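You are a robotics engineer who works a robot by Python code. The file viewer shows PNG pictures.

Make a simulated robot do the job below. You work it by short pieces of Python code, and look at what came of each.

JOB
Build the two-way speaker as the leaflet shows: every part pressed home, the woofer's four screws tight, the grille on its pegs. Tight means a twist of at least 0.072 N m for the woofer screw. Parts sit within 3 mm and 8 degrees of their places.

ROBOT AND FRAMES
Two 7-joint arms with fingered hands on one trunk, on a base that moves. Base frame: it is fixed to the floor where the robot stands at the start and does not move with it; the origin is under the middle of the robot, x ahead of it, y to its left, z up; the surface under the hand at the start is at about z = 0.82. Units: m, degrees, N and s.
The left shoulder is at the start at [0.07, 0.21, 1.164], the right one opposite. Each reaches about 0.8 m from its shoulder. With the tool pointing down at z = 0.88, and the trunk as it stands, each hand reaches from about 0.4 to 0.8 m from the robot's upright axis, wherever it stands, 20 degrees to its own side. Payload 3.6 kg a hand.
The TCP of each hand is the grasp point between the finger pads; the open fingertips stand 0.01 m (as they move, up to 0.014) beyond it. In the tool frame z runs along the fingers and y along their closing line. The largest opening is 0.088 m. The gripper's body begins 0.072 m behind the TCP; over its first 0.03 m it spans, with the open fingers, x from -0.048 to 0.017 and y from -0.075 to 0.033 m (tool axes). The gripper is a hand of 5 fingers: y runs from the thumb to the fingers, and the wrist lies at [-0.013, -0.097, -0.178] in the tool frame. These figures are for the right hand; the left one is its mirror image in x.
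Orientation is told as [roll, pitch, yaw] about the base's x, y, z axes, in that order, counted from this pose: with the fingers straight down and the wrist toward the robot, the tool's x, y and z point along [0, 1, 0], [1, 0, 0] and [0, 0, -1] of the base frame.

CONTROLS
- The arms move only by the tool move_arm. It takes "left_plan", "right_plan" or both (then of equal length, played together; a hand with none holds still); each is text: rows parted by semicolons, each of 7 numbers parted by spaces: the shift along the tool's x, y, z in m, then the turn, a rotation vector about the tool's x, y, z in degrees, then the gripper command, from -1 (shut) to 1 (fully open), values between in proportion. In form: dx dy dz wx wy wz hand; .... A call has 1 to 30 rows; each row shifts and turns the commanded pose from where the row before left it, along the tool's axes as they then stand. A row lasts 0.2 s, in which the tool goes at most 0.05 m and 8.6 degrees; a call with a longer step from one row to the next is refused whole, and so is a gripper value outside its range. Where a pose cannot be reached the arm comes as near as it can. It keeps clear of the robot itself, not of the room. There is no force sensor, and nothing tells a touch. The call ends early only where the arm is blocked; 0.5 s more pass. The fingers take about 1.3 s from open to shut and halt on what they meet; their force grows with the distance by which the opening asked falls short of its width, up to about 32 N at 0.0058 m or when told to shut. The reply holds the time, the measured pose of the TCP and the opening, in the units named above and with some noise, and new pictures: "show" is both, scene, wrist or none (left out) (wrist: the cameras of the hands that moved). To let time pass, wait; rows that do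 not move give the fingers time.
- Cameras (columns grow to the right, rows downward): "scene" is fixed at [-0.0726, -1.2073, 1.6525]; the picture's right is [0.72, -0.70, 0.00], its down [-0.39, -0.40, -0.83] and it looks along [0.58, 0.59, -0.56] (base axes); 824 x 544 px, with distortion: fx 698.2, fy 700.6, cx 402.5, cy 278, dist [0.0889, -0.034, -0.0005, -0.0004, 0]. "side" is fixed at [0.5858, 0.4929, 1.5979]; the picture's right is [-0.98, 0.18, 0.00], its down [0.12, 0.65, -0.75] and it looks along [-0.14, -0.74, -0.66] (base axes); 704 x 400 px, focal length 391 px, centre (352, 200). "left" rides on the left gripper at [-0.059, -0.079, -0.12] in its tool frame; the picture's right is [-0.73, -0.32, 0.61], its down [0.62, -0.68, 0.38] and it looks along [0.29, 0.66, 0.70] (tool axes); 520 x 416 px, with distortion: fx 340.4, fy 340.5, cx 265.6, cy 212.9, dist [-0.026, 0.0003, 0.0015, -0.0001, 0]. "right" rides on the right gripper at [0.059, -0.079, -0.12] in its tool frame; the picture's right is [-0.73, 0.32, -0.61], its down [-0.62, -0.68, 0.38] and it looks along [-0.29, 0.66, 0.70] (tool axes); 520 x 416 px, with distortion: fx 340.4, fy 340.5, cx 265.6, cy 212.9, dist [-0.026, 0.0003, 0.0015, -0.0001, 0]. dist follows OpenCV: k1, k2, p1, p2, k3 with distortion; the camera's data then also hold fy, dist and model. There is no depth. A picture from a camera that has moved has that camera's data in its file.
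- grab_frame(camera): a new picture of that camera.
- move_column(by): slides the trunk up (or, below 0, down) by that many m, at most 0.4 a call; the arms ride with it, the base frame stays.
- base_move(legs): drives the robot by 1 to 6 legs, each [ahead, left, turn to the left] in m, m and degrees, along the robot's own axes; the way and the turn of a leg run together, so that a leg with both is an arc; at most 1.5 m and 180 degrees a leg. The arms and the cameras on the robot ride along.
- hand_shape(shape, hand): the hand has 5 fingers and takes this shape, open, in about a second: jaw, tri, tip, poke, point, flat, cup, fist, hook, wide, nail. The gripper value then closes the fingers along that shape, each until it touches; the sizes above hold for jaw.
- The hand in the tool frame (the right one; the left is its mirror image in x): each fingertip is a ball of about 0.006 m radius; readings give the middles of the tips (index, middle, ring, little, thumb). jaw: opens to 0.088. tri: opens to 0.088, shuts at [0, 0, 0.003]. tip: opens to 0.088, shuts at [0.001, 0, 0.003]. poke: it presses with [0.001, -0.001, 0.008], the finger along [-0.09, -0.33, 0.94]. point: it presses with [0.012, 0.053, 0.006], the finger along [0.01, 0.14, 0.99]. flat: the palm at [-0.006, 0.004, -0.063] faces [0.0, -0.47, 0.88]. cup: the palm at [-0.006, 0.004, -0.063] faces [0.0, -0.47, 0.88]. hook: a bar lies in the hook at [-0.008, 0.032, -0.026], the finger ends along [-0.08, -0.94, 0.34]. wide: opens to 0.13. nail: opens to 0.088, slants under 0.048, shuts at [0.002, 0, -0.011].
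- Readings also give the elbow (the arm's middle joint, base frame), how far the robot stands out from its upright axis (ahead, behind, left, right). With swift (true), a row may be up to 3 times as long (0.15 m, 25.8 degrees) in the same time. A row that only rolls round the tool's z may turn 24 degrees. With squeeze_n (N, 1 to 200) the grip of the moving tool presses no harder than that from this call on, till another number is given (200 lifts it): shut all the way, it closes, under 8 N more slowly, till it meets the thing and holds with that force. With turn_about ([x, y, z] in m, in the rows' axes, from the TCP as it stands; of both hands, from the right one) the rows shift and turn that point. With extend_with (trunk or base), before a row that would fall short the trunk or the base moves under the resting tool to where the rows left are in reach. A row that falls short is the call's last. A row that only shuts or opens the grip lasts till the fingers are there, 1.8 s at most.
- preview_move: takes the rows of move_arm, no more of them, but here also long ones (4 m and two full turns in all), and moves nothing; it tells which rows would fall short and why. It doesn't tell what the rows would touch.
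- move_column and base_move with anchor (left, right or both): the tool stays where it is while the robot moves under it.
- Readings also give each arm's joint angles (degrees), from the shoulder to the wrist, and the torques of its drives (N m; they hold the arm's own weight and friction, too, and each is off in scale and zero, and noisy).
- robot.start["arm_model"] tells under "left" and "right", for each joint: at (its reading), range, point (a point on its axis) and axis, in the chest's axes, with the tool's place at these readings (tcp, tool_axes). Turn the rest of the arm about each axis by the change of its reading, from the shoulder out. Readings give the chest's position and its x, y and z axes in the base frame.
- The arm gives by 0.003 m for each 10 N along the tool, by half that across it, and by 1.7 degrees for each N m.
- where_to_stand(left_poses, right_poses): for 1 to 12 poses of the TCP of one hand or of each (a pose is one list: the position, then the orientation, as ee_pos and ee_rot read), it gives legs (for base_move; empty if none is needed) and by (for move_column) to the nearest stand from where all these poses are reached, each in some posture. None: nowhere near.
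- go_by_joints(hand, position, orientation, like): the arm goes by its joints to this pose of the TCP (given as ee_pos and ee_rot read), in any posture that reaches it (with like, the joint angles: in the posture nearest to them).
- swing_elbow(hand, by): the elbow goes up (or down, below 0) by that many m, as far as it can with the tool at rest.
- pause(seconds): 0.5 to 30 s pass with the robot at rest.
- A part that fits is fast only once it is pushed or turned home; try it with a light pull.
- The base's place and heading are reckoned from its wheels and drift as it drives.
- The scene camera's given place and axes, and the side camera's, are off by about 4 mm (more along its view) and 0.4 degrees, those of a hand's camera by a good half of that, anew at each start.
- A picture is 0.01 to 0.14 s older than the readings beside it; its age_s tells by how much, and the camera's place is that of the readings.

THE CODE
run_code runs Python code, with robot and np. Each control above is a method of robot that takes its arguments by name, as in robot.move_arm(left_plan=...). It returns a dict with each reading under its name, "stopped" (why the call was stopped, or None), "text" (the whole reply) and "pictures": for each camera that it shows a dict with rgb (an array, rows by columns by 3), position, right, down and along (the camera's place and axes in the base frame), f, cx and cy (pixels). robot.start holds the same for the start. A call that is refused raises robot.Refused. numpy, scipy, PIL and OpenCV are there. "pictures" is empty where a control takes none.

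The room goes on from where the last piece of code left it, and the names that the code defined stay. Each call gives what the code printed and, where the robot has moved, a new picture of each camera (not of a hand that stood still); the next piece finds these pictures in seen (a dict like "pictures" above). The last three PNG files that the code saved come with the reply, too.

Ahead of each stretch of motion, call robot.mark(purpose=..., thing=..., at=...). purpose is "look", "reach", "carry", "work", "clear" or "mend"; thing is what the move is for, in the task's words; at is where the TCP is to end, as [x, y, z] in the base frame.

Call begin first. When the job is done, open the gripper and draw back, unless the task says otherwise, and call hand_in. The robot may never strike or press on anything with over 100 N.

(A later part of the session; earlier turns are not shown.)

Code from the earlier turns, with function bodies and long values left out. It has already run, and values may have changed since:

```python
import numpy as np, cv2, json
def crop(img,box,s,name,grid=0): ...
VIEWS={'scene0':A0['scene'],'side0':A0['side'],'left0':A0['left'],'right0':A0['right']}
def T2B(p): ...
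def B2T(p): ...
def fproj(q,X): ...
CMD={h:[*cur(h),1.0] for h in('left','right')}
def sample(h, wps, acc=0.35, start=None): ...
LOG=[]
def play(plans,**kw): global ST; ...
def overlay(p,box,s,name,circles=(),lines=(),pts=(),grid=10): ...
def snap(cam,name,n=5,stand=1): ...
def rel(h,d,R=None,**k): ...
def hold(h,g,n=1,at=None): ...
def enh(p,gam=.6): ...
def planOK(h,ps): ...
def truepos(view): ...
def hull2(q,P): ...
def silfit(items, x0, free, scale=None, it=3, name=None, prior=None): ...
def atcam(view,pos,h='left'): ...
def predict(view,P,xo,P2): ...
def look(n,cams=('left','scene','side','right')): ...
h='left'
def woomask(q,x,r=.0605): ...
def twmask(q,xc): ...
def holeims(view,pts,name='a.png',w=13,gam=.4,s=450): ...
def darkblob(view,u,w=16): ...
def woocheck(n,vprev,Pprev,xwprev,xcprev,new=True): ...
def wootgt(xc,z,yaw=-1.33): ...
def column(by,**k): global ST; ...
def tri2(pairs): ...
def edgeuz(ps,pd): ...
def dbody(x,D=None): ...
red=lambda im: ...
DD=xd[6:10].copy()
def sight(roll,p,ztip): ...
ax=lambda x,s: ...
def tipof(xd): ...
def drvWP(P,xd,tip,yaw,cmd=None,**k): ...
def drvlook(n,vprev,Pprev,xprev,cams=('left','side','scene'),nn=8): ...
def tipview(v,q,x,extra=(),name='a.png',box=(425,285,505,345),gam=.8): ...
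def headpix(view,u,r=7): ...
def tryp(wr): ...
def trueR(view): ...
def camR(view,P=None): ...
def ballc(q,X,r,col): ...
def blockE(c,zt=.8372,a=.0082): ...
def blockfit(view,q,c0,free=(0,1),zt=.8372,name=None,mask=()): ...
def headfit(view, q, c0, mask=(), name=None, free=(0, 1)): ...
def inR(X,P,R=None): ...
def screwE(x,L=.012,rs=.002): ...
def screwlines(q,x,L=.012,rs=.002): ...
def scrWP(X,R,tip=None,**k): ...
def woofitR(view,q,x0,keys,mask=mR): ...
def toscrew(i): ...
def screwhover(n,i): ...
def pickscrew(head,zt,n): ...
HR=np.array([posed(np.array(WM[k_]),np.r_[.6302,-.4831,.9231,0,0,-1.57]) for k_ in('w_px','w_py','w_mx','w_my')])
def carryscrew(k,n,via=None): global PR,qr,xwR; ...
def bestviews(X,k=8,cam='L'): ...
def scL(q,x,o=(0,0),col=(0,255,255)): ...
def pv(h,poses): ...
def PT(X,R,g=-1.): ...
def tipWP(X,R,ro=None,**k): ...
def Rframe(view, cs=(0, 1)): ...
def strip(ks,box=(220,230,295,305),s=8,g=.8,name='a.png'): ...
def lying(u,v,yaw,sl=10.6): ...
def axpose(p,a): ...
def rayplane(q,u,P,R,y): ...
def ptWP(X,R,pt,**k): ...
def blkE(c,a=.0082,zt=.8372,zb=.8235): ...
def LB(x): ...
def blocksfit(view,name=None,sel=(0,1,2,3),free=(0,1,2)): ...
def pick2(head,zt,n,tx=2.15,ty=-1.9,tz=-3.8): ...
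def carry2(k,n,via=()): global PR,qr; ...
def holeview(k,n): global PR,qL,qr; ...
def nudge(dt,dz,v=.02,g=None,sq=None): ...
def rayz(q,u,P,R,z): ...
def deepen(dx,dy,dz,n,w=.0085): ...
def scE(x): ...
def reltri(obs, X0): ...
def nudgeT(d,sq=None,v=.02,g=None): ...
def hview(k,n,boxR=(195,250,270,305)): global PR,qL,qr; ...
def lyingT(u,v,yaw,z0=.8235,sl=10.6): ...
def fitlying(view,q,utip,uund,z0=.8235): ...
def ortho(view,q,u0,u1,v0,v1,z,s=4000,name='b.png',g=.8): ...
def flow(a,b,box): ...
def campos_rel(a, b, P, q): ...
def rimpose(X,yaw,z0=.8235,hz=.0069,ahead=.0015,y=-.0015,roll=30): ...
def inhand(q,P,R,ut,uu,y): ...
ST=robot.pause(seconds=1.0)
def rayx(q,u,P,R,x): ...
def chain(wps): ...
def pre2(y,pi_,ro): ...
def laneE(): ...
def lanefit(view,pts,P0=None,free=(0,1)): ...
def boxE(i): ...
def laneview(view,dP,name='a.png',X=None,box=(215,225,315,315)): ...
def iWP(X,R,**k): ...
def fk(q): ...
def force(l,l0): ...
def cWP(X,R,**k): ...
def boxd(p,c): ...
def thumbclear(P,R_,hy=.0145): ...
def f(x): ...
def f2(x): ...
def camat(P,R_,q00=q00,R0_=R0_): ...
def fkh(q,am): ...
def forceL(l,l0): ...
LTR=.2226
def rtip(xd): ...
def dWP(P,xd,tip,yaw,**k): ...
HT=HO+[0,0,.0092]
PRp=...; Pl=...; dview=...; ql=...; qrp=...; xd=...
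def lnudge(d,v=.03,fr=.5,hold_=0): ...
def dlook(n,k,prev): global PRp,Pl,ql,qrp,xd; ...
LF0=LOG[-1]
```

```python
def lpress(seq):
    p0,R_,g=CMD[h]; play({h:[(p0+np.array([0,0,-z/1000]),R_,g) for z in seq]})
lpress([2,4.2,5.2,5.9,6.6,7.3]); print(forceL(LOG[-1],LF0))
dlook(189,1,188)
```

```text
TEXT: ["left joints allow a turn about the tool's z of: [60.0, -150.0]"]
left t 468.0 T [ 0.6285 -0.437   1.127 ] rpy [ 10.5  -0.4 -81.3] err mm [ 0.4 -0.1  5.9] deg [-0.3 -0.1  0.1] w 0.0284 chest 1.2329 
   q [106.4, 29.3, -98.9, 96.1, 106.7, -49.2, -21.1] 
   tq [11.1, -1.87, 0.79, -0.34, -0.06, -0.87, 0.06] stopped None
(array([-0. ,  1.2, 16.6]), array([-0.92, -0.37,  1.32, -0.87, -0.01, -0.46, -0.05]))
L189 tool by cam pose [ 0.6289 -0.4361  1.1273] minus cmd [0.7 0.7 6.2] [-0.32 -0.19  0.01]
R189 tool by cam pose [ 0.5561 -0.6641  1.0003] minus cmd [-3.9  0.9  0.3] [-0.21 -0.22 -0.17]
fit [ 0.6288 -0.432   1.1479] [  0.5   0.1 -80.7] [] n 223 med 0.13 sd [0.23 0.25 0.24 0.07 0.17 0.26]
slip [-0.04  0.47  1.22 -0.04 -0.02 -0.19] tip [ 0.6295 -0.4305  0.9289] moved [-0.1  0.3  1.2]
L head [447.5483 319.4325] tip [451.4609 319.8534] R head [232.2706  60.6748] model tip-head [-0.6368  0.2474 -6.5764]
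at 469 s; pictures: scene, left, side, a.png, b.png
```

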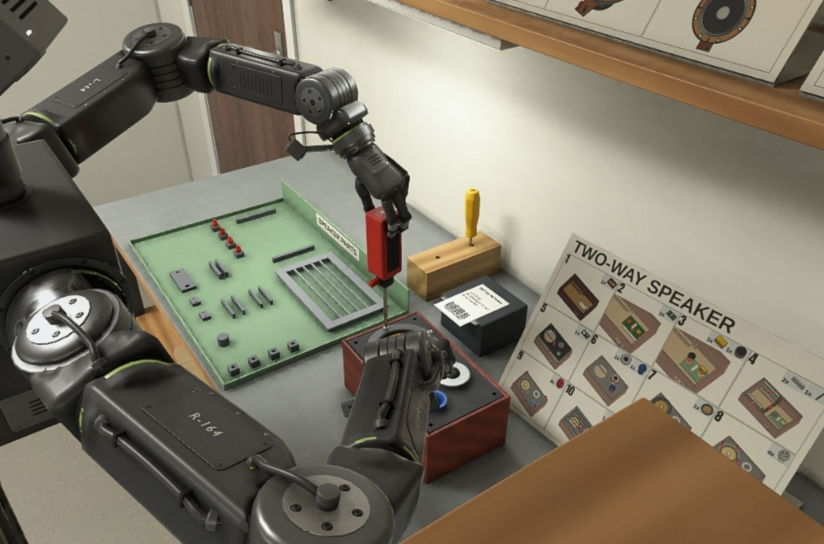

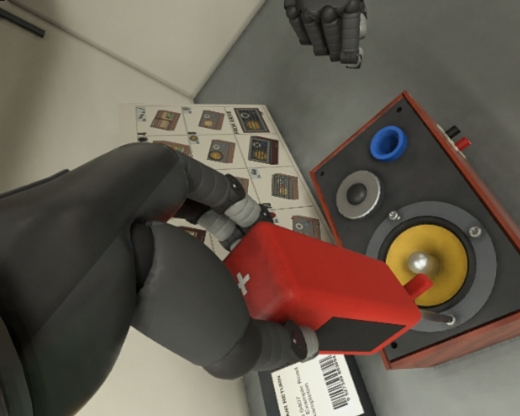

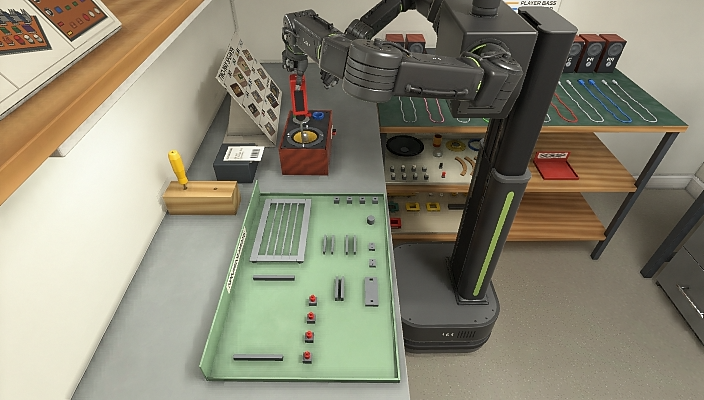

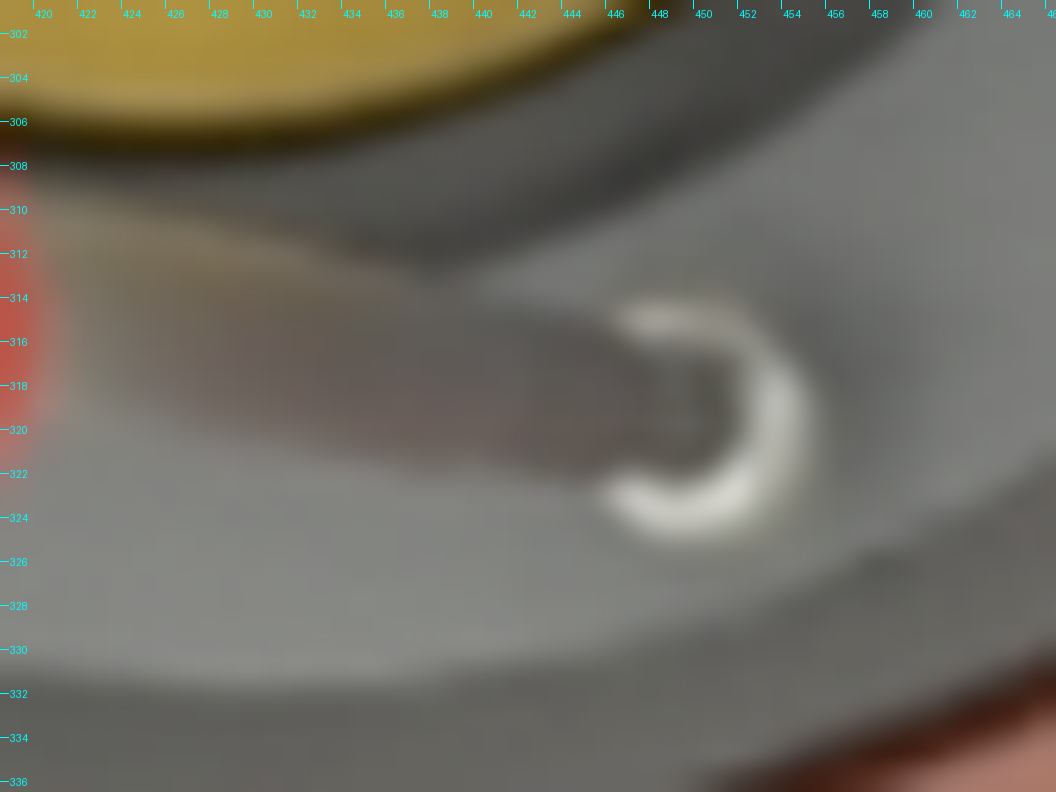

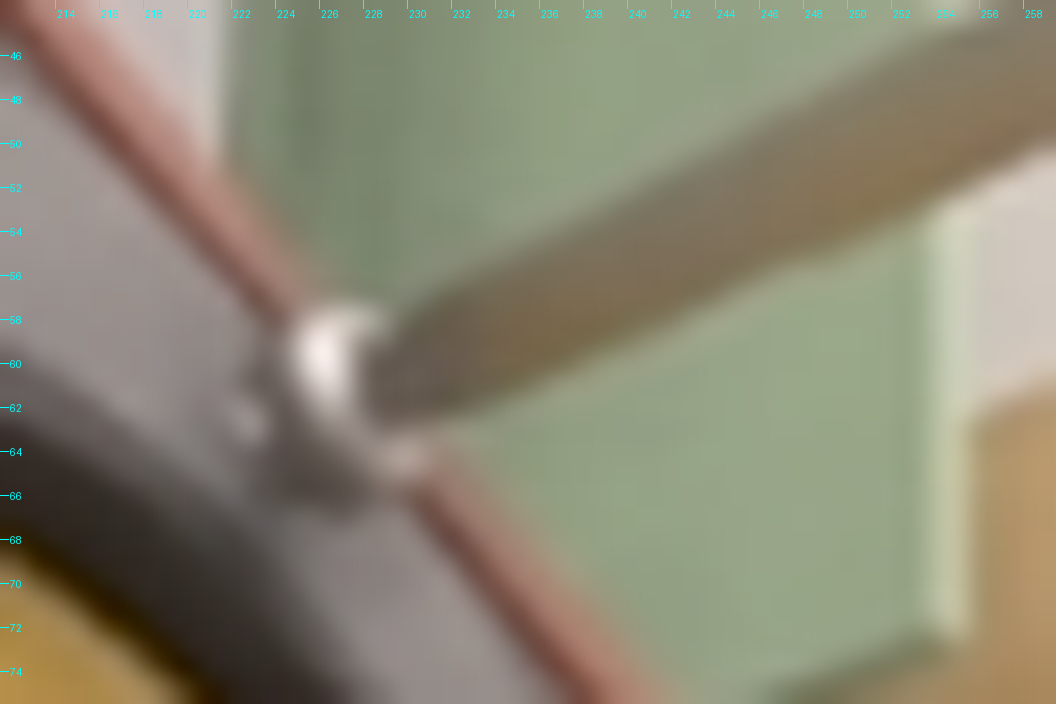

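```python
lpress([1.2,2.2,3,3.6,4,4,4,4]); print(forceL(LOG[-1],LF0))
dlook(190,1,189)
```

```text
TEXT: ["left joints allow a turn about the tool's z of: [60.0, -150.0]"]
left t 473.3 T [ 0.6274 -0.4354  1.1237] rpy [ 10.4  -0.1 -81.1] err mm [-0.7  1.5  6.6] deg [-0.1  0.1  0.3] w 0.0303 chest 1.2328 
   q [106.3, 29.2, -99.2, 96.2, 106.2, -49.0, -20.5] 
   tq [10.33, -1.83, 0.15, -0.31, -0.06, -0.5, 0.02] stopped None
(array([-1.5,  2.6, 18.5]), array([-0.99,  0.04,  1.17, -0.68,  0.12, -0.25, -0.07]))
L190 tool by cam pose [ 0.6279 -0.4371  1.1236] minus cmd [-0.2 -0.2  6.5] [-0.11  0.01  0.2 ]
R190 tool by cam pose [ 0.5559 -0.664   1.0005] minus cmd [-4.1  1.   0.5] [-0.21 -0.23 -0.18]
fit [ 0.6246 -0.4333  1.1446] [  1.4  -0.6 -68. ] [] n 220 med 0.1 sd [0.25 0.24 0.2  0.08 0.17 0.3 ]
slip [-3.18 -1.67  0.2   0.95 -0.7  12.68] tip [ 0.6292 -0.4303  0.9257] moved [ 0.7 -0.1  0.3]
L head [444.5119 319.3266] tip [450.4386 320.0783] R head [232.1823  60.9622] model tip-head [-0.9299  0.4655 -9.7947]
at 474 s; pictures: scene, left, side, a.png, b.png
```

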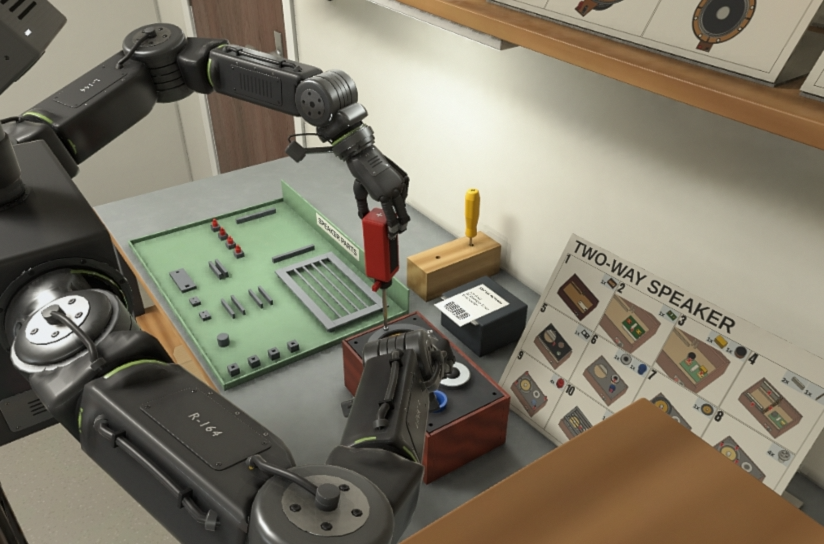

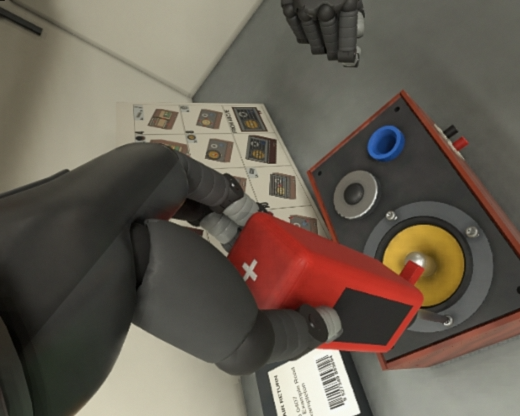

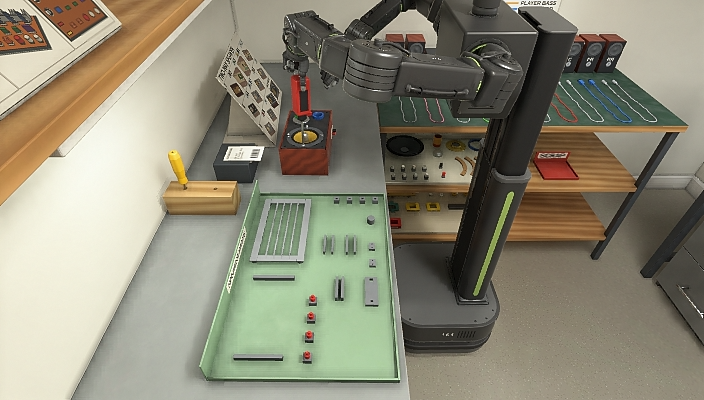

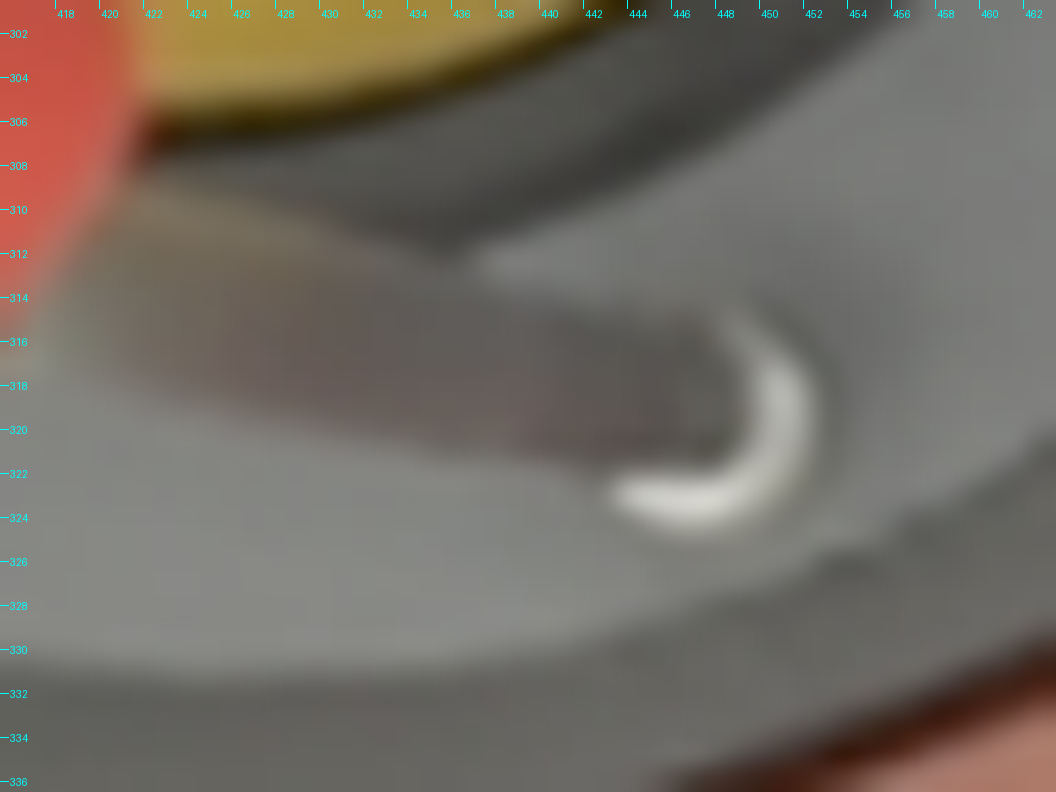

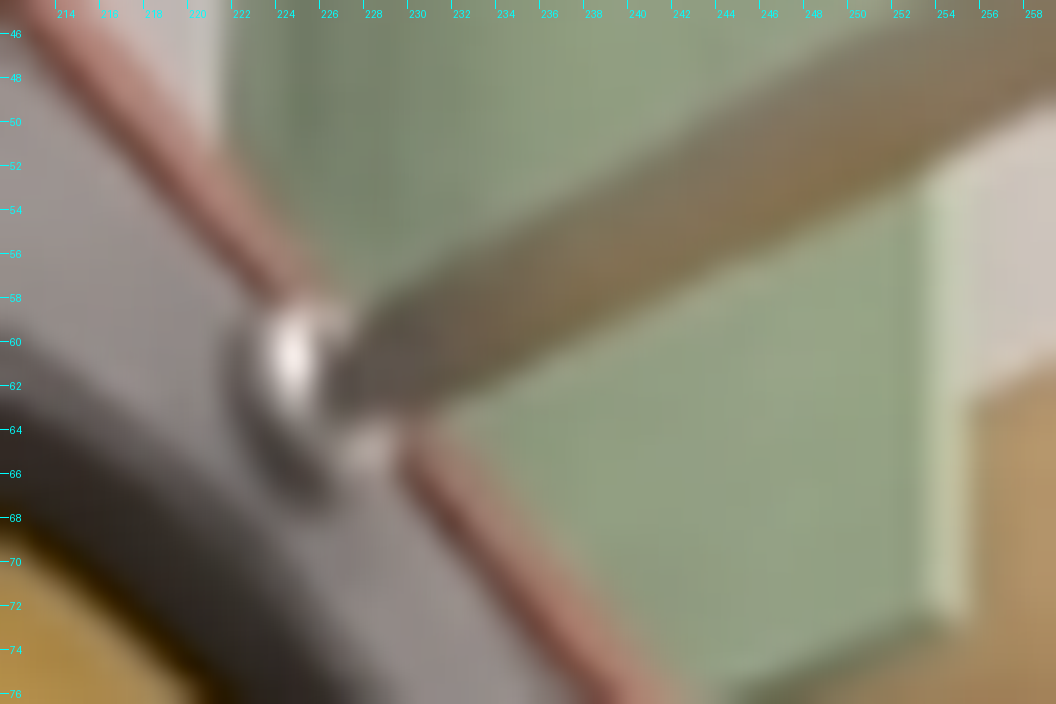

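```python
snap('left','L190b',n=1); snap('right','R190b',n=1)
strip(['L189','L190','L190b'],box=(200,170,480,380),s=2,g=.9)
```

```text
L190b tool by cam pose [ 0.6277 -0.4364  1.1231] minus cmd [-0.4  0.5  6. ] [-0.2   0.15  0.22]
R190b tool by cam pose [ 0.5559 -0.6641  1.0004] minus cmd [-4.1  0.9  0.4] [-0.21 -0.22 -0.17]
at 477 s; pictures: a.png
```

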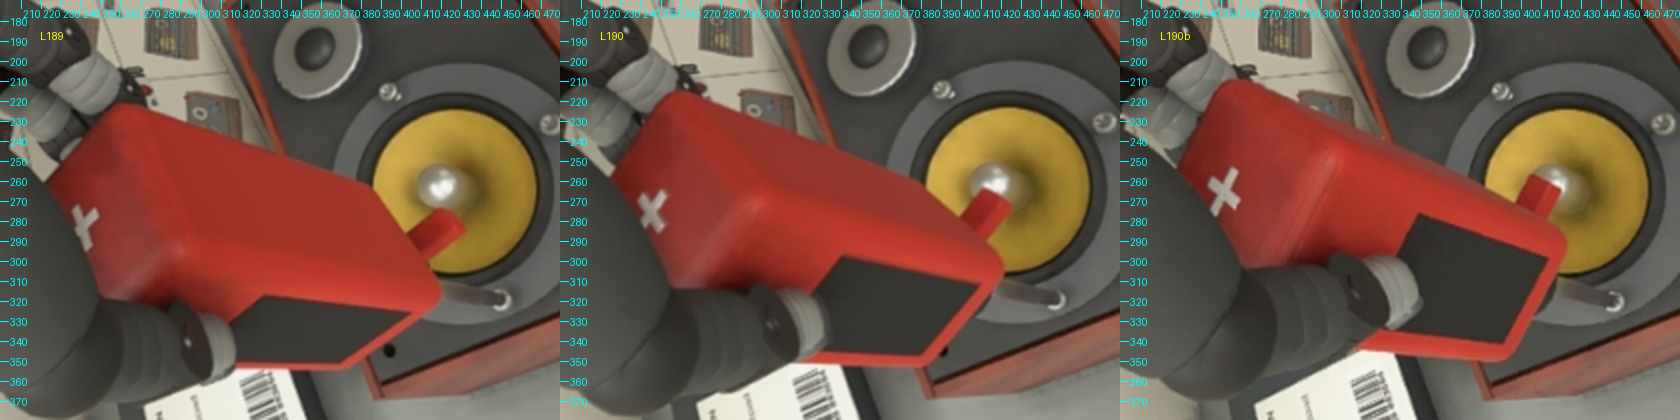

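```python
lpress([-8,-14,-20,-24])
snap('left','L191',n=4); look(191,('right',)); print(ST['left_fingertips'],LF0['left_fingertips'])
```

```text
TEXT: ["left joints allow a turn about the tool's z of: [50.0, -150.0]"]
left t 479.9 T [ 0.6299 -0.4344  1.1413] rpy [ 10.2  -0.3 -81.4] err mm [1.8 2.5 0.2] deg [-0.3  0.2 -0. ] w 0.0283 chest 1.2333 
   q [107.2, 29.4, -97.3, 95.6, 107.8, -51.3, -21.3] 
   tq [20.78, 0.4, 5.99, -1.12, 0.06, 1.04, 0.14] stopped None
L191 tool by cam pose [ 0.6295 -0.4352  1.1419] minus cmd [1.4 1.6 0.7] [-0.28  0.11 -0.06]
R191 tool by cam pose [ 0.5579 -0.663   1.0025] minus cmd [-2.1  2.   2.5] [-0.2  -0.23 -0.12]
[[-0.0059, 0.0221, 0.0041], [0.009, 0.017, 0.002], [0.0211, -0.0037, -0.0548], [0.0312, -0.0036, -0.0589], [-0.0142, -0.0271, 0.0022]] [[-0.0057, 0.0197, 0.0035], [0.0081, 0.0201, 0.0034], [0.0211, -0.0037, -0.0548], [0.0312, -0.0036, -0.0589], [0.0008, -0.0279, 0.0039]]
at 480 s; pictures: scene, left, side
```

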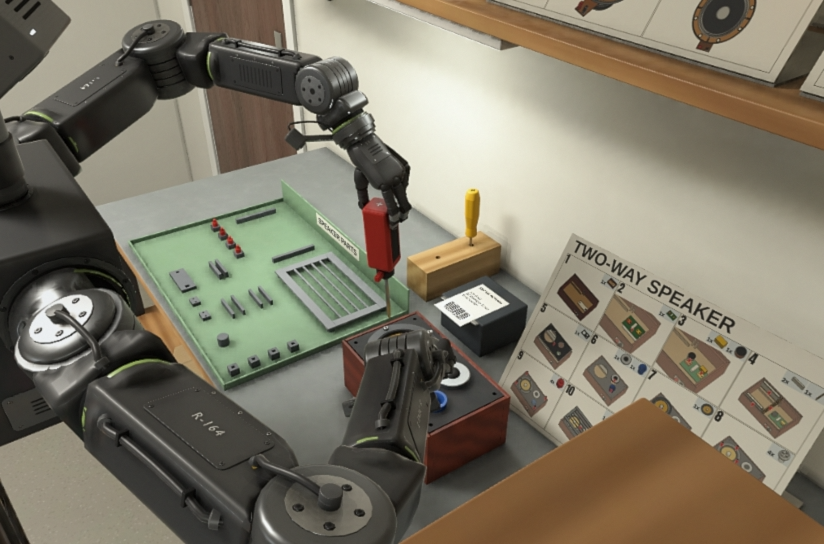

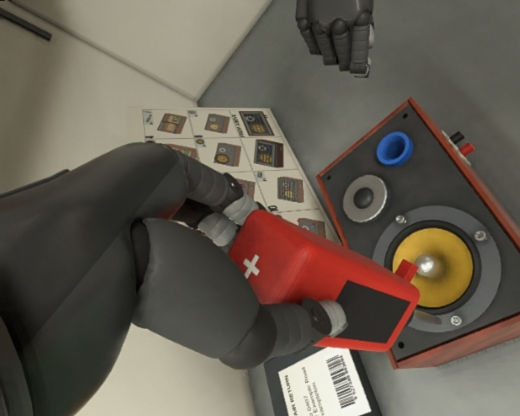

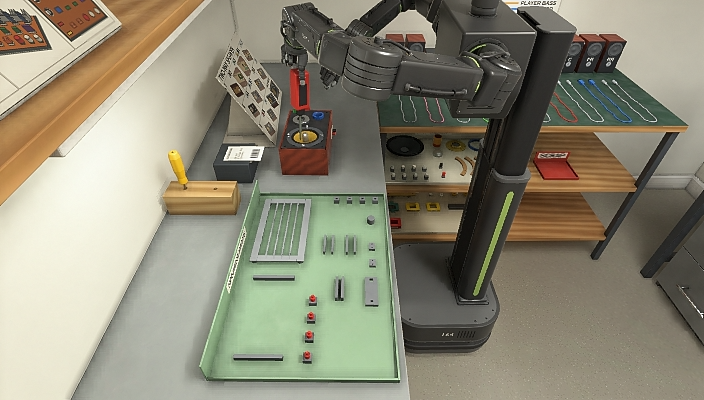

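```python
def drvfit(v,x0,P,ex=[(200,335),(358,85)]):
    q=atcam(v,P); x=silfit([(v,q,lambda x:dbody(x,DD),red,ex)],x0,range(6),it=4,prior={0:(x0[0],.004),1:(x0[1],.004),2:(x0[2],.001)}); return q,x
Pl=truepos('L191'); x0=predict('L190',truepos('L190'),xd,Pl); x0[5]+=5
ql,xd=drvfit('L191',x0,Pl); print(xd,rtip(xd))
snap('left','L192',n=3); look(192,('right',))
q2,x2=drvfit('L192',xd,Pl); print(x2,rtip(x2))
Hh=hull2(q2,dbody(x2,DD))
overlay(enh(VIEWS['L192'],.8),(190,180,490,370),4,'a.png',lines=[(np.vstack([Hh,Hh[:1]]),(0,255,255)),(fproj(q2,T2B(ax(x2,[.15,LTR]))),(0,0,255))],grid=20)
PRp,qrp=camR('R192'); crop(enh(VIEWS['R192'],.7),(165,20,290,170),7,'b.png',10)
```

```text
fit [ 0.6218 -0.4332  1.1633] [  2.9  -3.1 -58.3] [] n 218 med 0.15 sd [0.29 0.25 0.2  0.09 0.19 0.28]
[  0.6218  -0.4332   1.1633   2.9372  -3.0705 -58.2782] [ 0.6371 -0.4292  0.9413]
L192 tool by cam pose [ 0.6295 -0.4352  1.1419] minus cmd [1.4 1.6 0.7] [-0.28  0.11 -0.06]
R192 tool by cam pose [ 0.5579 -0.663   1.0025] minus cmd [-2.1  2.   2.5] [-0.2  -0.23 -0.12]
fit [ 0.6217 -0.4331  1.1634] [  2.9  -3.1 -58.2] [] n 216 med 0.13 sd [0.29 0.24 0.19 0.09 0.18 0.28]
[  0.6217  -0.4331   1.1634   2.926   -3.1344 -58.2256] [ 0.6372 -0.4293  0.9413]
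at 480 s; pictures: a.png, b.png
```

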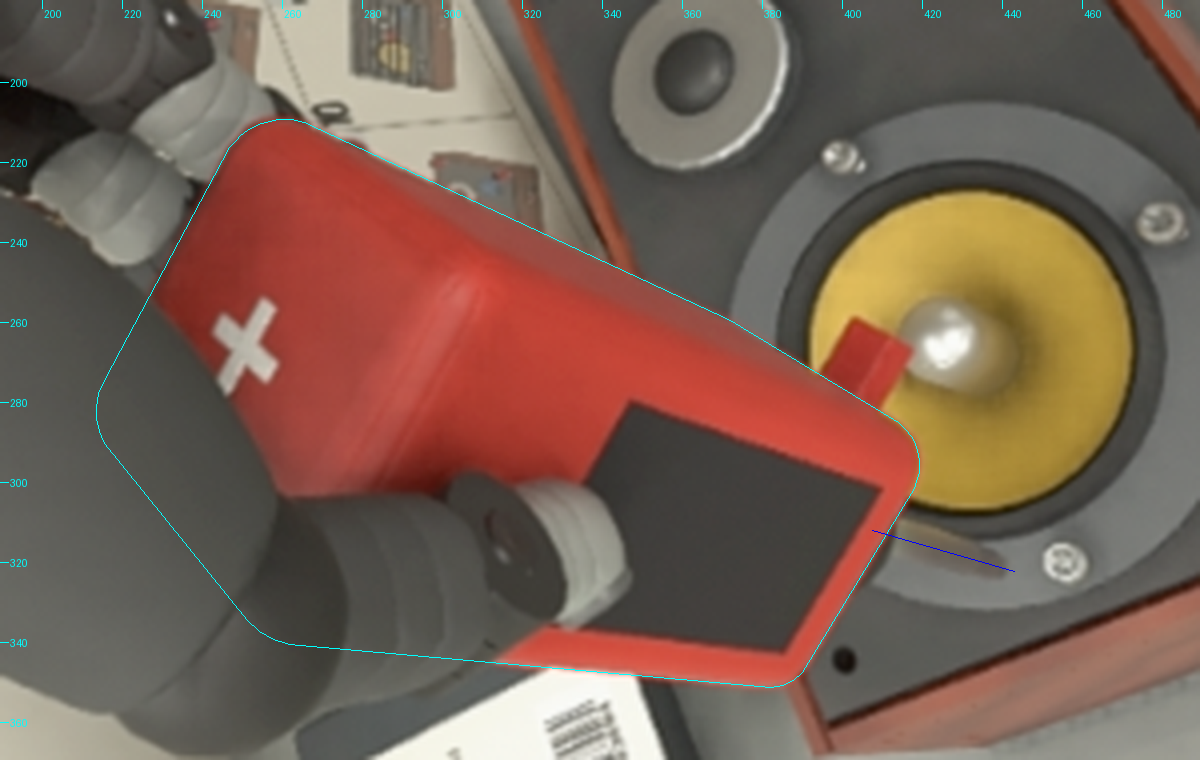

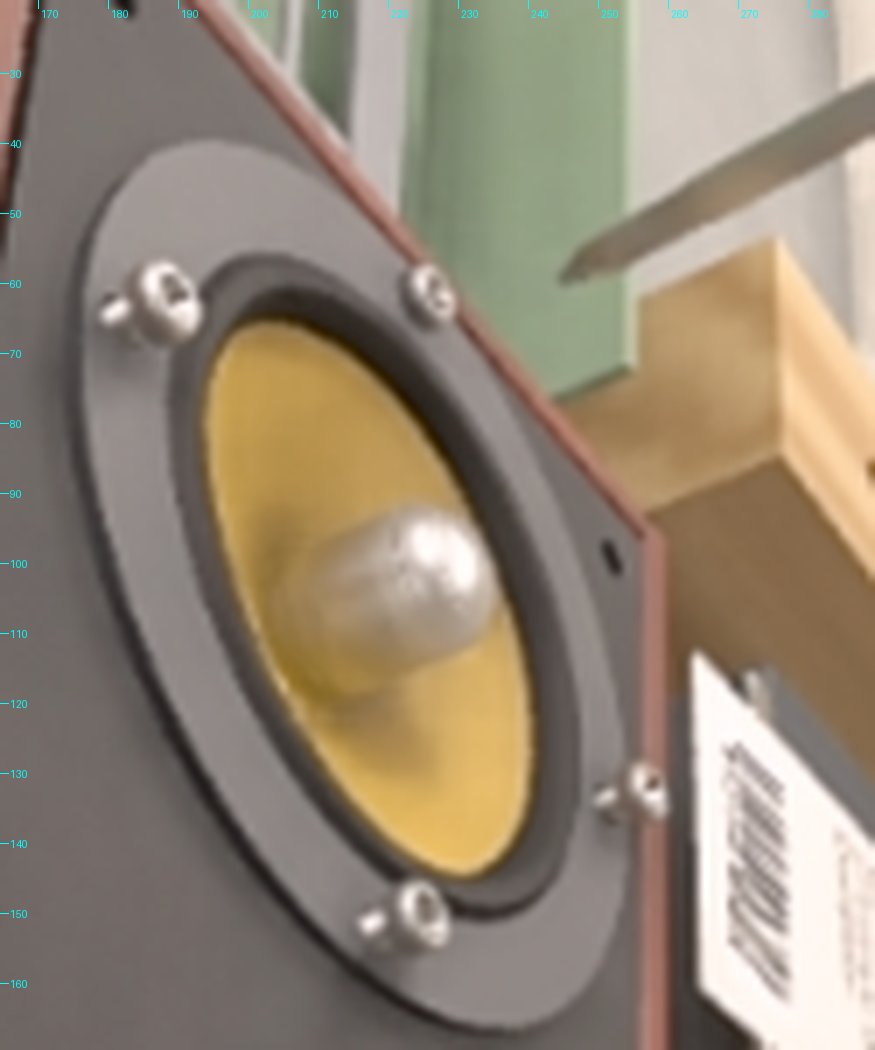

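```python
look(193)
from PIL import Image
Image.fromarray(VIEWS['L193']['rgb'].astype(np.uint8)).resize((1040,832)).save('a.png')
Image.fromarray(VIEWS['R193']['rgb'].astype(np.uint8)).resize((1040,832)).save('b.png')
Image.fromarray(VIEWS['D193']['rgb'].astype(np.uint8)).resize((1408,800)).save('c.png')
```

```text
L193 tool by cam pose [ 0.6295 -0.4352  1.1419] minus cmd [1.4 1.6 0.7] [-0.28  0.11 -0.06]
R193 tool by cam pose [ 0.5579 -0.663   1.0025] minus cmd [-2.1  2.   2.5] [-0.2  -0.23 -0.12]
at 480 s; pictures: a.png, b.png, c.png
```

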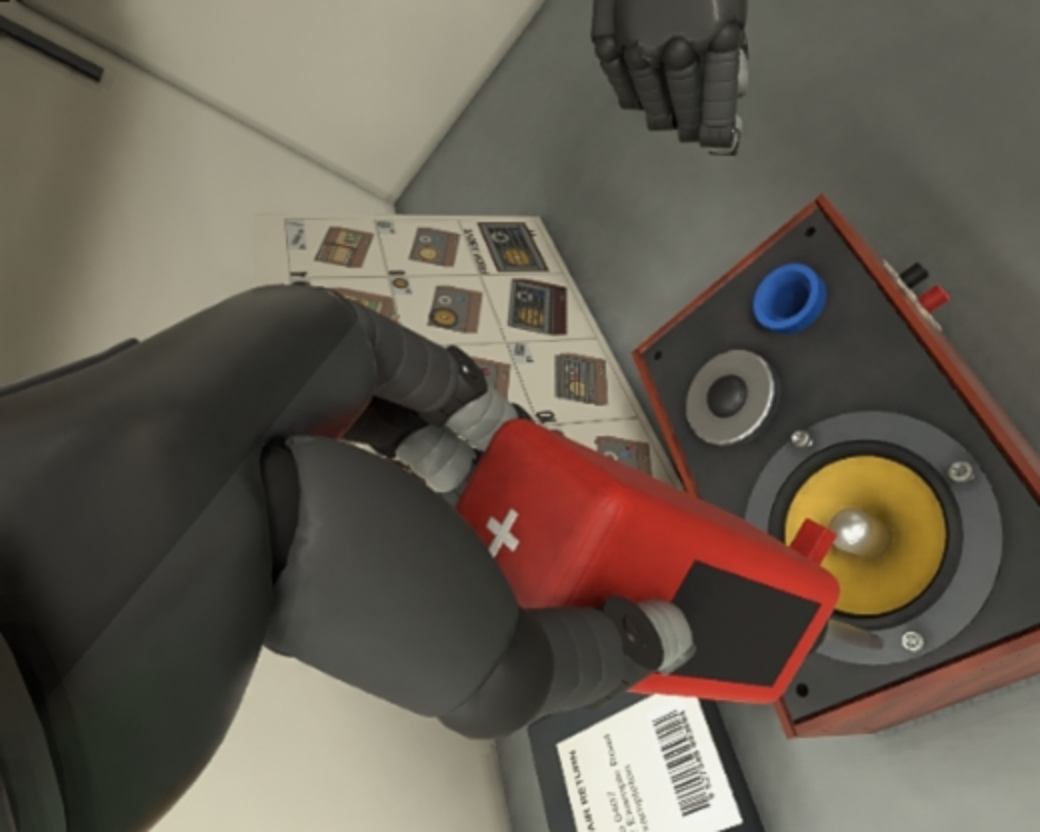

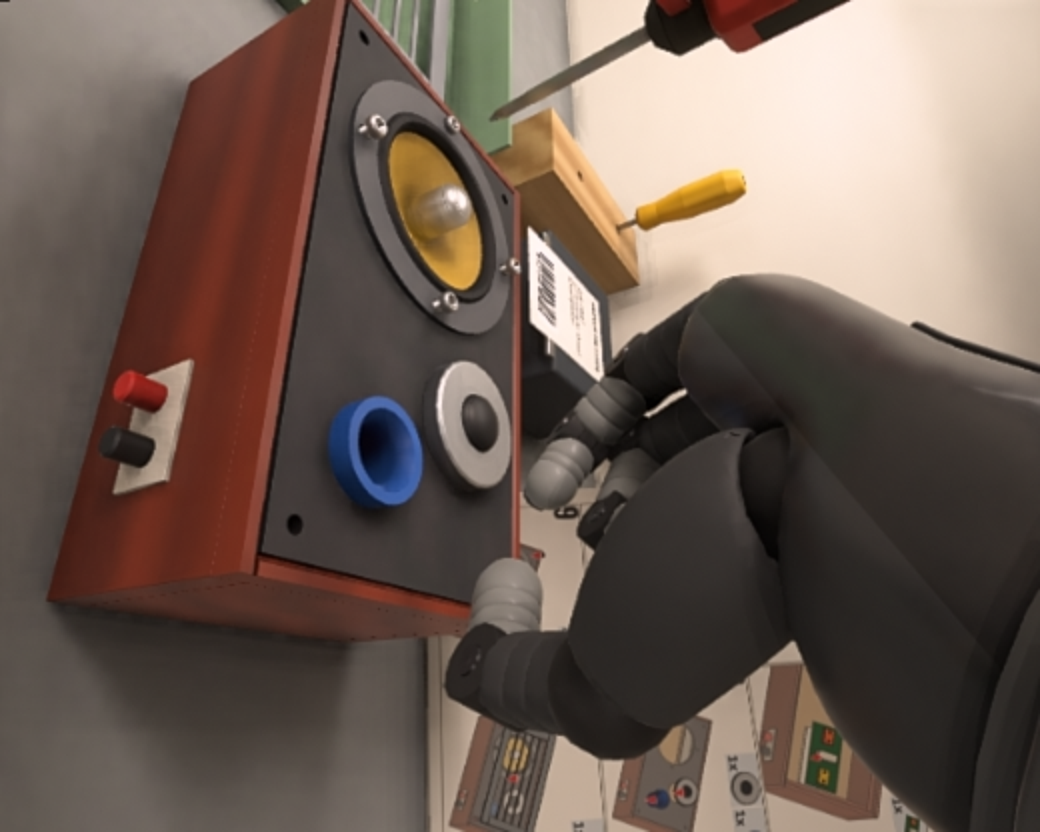

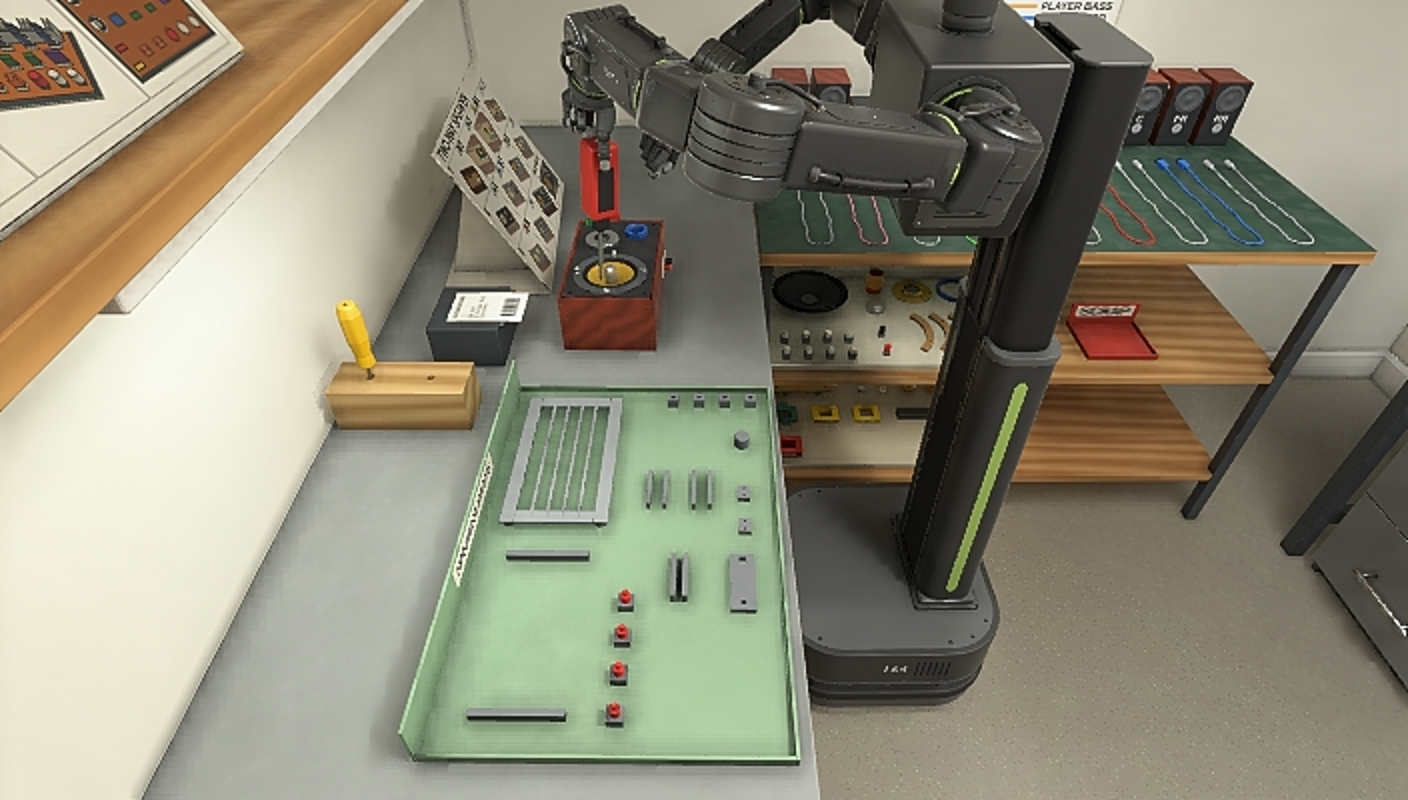

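```python
k=3
wm=dWP(Pl,xd,[0.631,-0.475,0.956],-58,v=.12,b=.04); we=dWP(Pl,xd,HT[k]+[0,0,.007],-58,v=.12)
ps=sample(h,[wm,we]); print(len(ps),B2T(we['p']))
if planOK(h,ps):
    robot.mark(purpose='carry',thing='power driver to the second woofer screw',at=list(we['p']))
    play({h:ps}); dlook(194,k,192)
```

```text
7 [ 0.6321 -0.5407  1.1384]
TEXT: ["left joints allow a turn about the tool's z of: [40.0, -110.0]"]
left t 481.9 T [ 0.6346 -0.538   1.138 ] rpy [  6.2  -0.8 -80.9] err mm [ 2.5  2.8 -0.4] deg [-0.4  0.2  0.2] w 0.0278 chest 1.2324 
   q [106.1, 11.1, -97.0, 79.8, 110.8, -51.0, -17.8] 
   tq [20.65, 1.86, 5.8, -1.29, 0.06, 1.06, 0.12] stopped None
L194 tool by cam pose [ 0.6341 -0.5393  1.1392] minus cmd [2.1 1.4 0.8] [-0.28  0.03  0.09]
R194 tool by cam pose [ 0.5578 -0.663   1.0026] minus cmd [-2.2  2.   2.6] [-0.21 -0.24 -0.1 ]
fit [ 0.6258 -0.5375  1.1606] [  0.2   0.3 -53. ] [] n 222 med 0.16 sd [0.36 0.34 0.29 0.11 0.22 0.31]
slip [-2.16 -0.85 -0.18  0.19  0.29  5.02] tip [ 0.6252 -0.5364  0.9416] moved [-2.8  0.3 -0.2]
L head [446.6567 322.8767] tip [446.5967 321.484 ] R head [226.146  151.0648] model tip-head [-2.0686  0.3255  6.5815]
at 482 s; pictures: scene, left, side, a.png, b.png
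```

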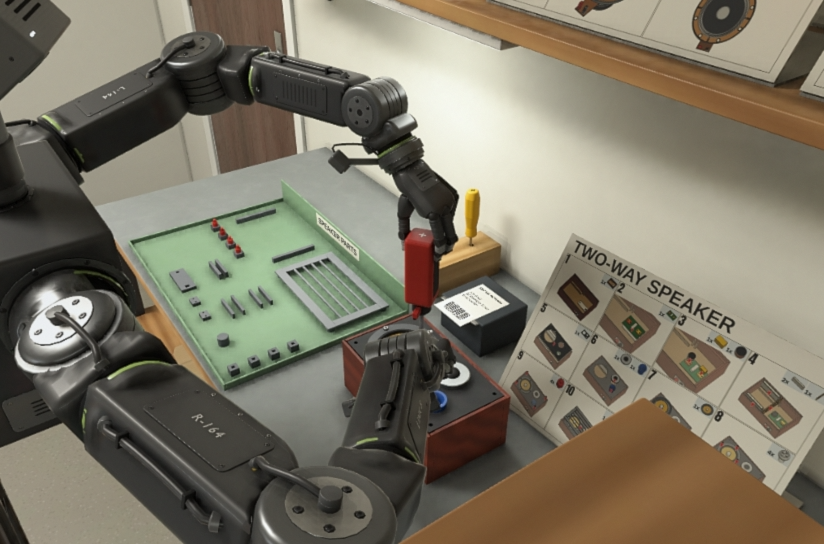

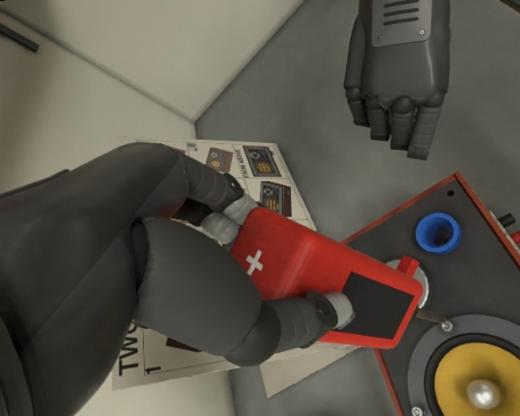

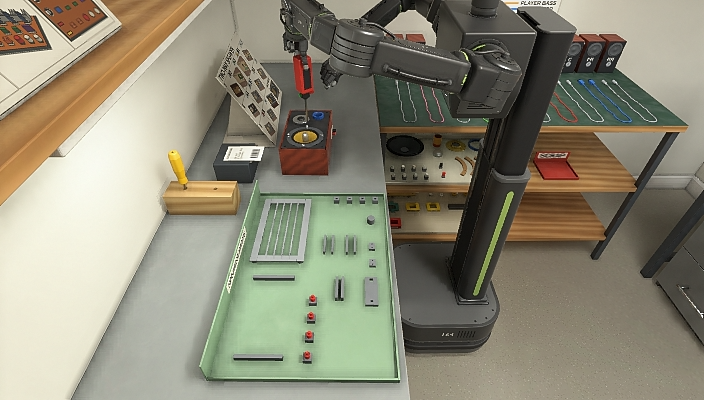

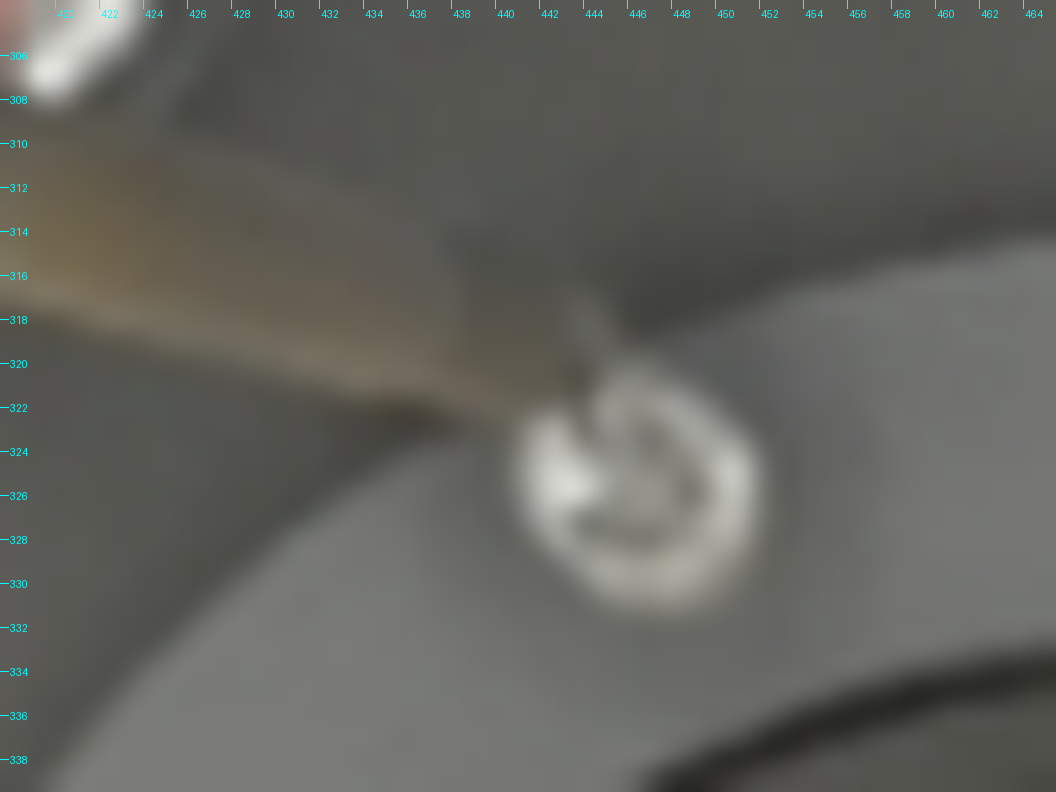

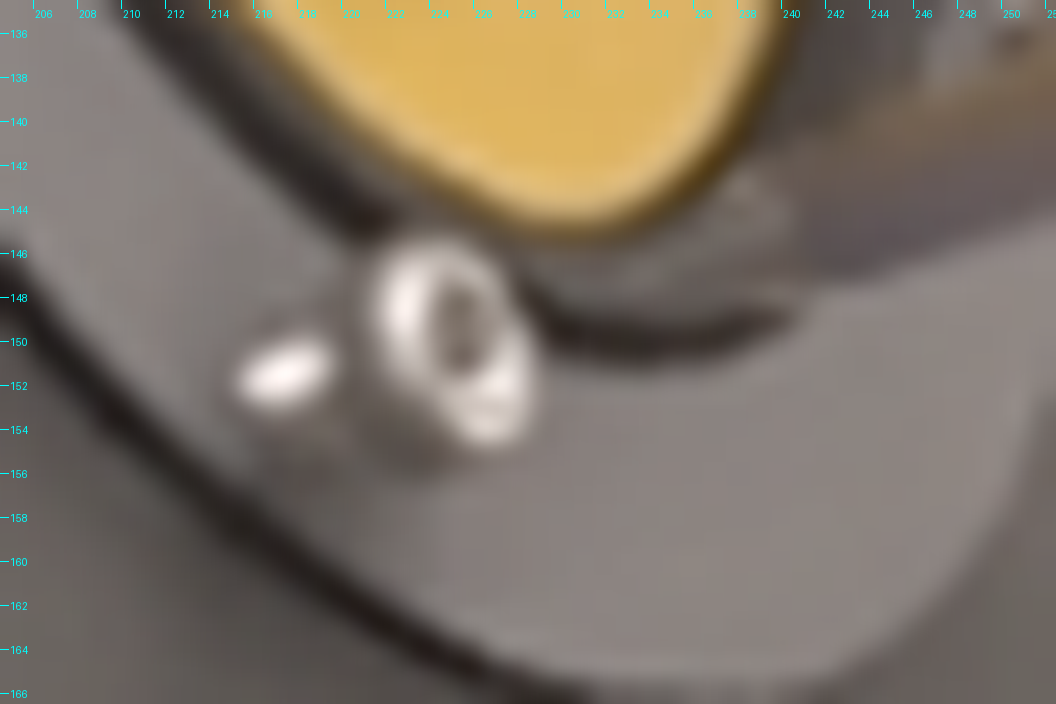

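```python
for l in LOG[-22:]:
    t=np.array(l['left_fingertips'])*1000
    print(l['time_s'],l['left_width'],t[0],t[1],t[4],l['left_ee_pos'][2])
for n in (191,192,193,194): print(n,VIEWS['L%d'%n].get('age_s'),np.array(VIEWS['L%d'%n]['tips'])[[0,1,4]]*1000)
crop(enh(VIEWS['L194'],.8),(150,160,450,380),3,'a.png',10)
crop(enh(VIEWS['L193'],.8),(150,160,450,380),3,'b.png',10)
```

```text
432.5 0.0276 [-8.  19.2  3.9] [ 7.3 20.7  3.5] [ -1.  -27.9   3.7] 1.0957
434.6 0.0276 [-8.  19.2  3.9] [ 7.3 20.7  3.5] [ -1.  -27.9   3.7] 1.0959
437.1 0.0269 [-8.2 19.8  3.5] [ 7.3 20.7  3.5] [ -1.  -27.9   3.7] 1.0958
439.1 0.0269 [-8.2 19.8  3.5] [ 7.3 20.7  3.5] [ -1.  -27.9   3.7] 1.0956
440.0 0.0269 [-9.4 20.6  3.4] [ 7.3 20.7  3.5] [  0.3 -27.7   3.3] 1.0941
441.6 0.0268 [-9.4 20.6  3.4] [ 7.3 20.7  3.5] [  0.3 -27.7   3.3] 1.0942
445.3 0.0271 [-8.5 19.6  4.2] [ 8.1 20.1  3.4] [ -1.3 -28.2   2.6] 1.0941
447.9 0.0277 [-8.9 20.7  3.5] [ 8.1 20.1  3.4] [ -1.3 -28.2   2.6] 1.0941
449.1 0.0277 [-8.9 20.7  3.5] [ 8.1 20.1  3.4] [  0.5 -27.2   2.4] 1.0942
450.1 0.0277 [-8.9 20.7  3.5] [ 8.1 20.1  3.4] [  0.5 -27.2   2.4] 1.0941
454.3 0.0277 [-8.9 20.7  3.5] [ 8.1 20.1  3.4] [  0.5 -27.2   2.4] 1.0942
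457.6 0.0277 [-7.3 20.2  3.4] [ 8.1 20.1  3.4] [  0.5 -27.2   2.4] 1.0941
458.3 0.0277 [-7.3 20.2  3.4] [ 8.1 20.1  3.4] [  0.5 -27.2   2.4] 1.0941
459.0 0.0277 [-7.3 20.2  3.4] [ 8.1 20.1  3.4] [  0.5 -27.2   2.4] 1.0941
460.2 0.0277 [-7.3 20.2  3.4] [ 8.1 20.1  3.4] [  0.5 -27.2   2.4] 1.0941
464.7 0.0277 [-5.7 19.7  3.5] [ 8.1 20.1  3.4] [  0.5 -27.2   2.4] 1.1455
465.7 0.0277 [-5.7 19.7  3.5] [ 8.1 20.1  3.4] [  0.8 -27.9   3.9] 1.1352
466.4 0.0277 [-5.7 19.7  3.5] [ 8.1 20.1  3.4] [  0.8 -27.9   3.9] 1.13
468.0 0.0284 [-5.7 19.7  3.5] [ 8.1 20.1  2.1] [  1.7 -28.4   2.9] 1.127
473.3 0.0303 [-5.1 20.7  3.2] [ 9. 17.  2.] [ -9.4 -27.7   2.3] 1.1237
479.9 0.0283 [-5.9 22.1  4.1] [ 9. 17.  2.] [-14.2 -27.1   2.2] 1.1413
481.9 0.0278 [-5.9 22.1  4.1] [ 8.7 15.4  1.6] [-17.7 -25.3   0.5] 1.138
191 0.028 [[ -5.9  22.1   4.1]
 [  9.   17.    2. ]
 [-14.2 -27.1   2.2]]
192 0.028 [[ -5.9  22.1   4.1]
 [  9.   17.    2. ]
 [-14.2 -27.1   2.2]]
193 0.028 [[ -5.9  22.1   4.1]
 [  9.   17.    2. ]
 [-14.2 -27.1   2.2]]
194 0.022 [[ -5.9  22.1   4.1]
 [  8.7  15.4   1.6]
 [-17.7 -25.3   0.5]]
at 482 s; pictures: a.png, b.png
```

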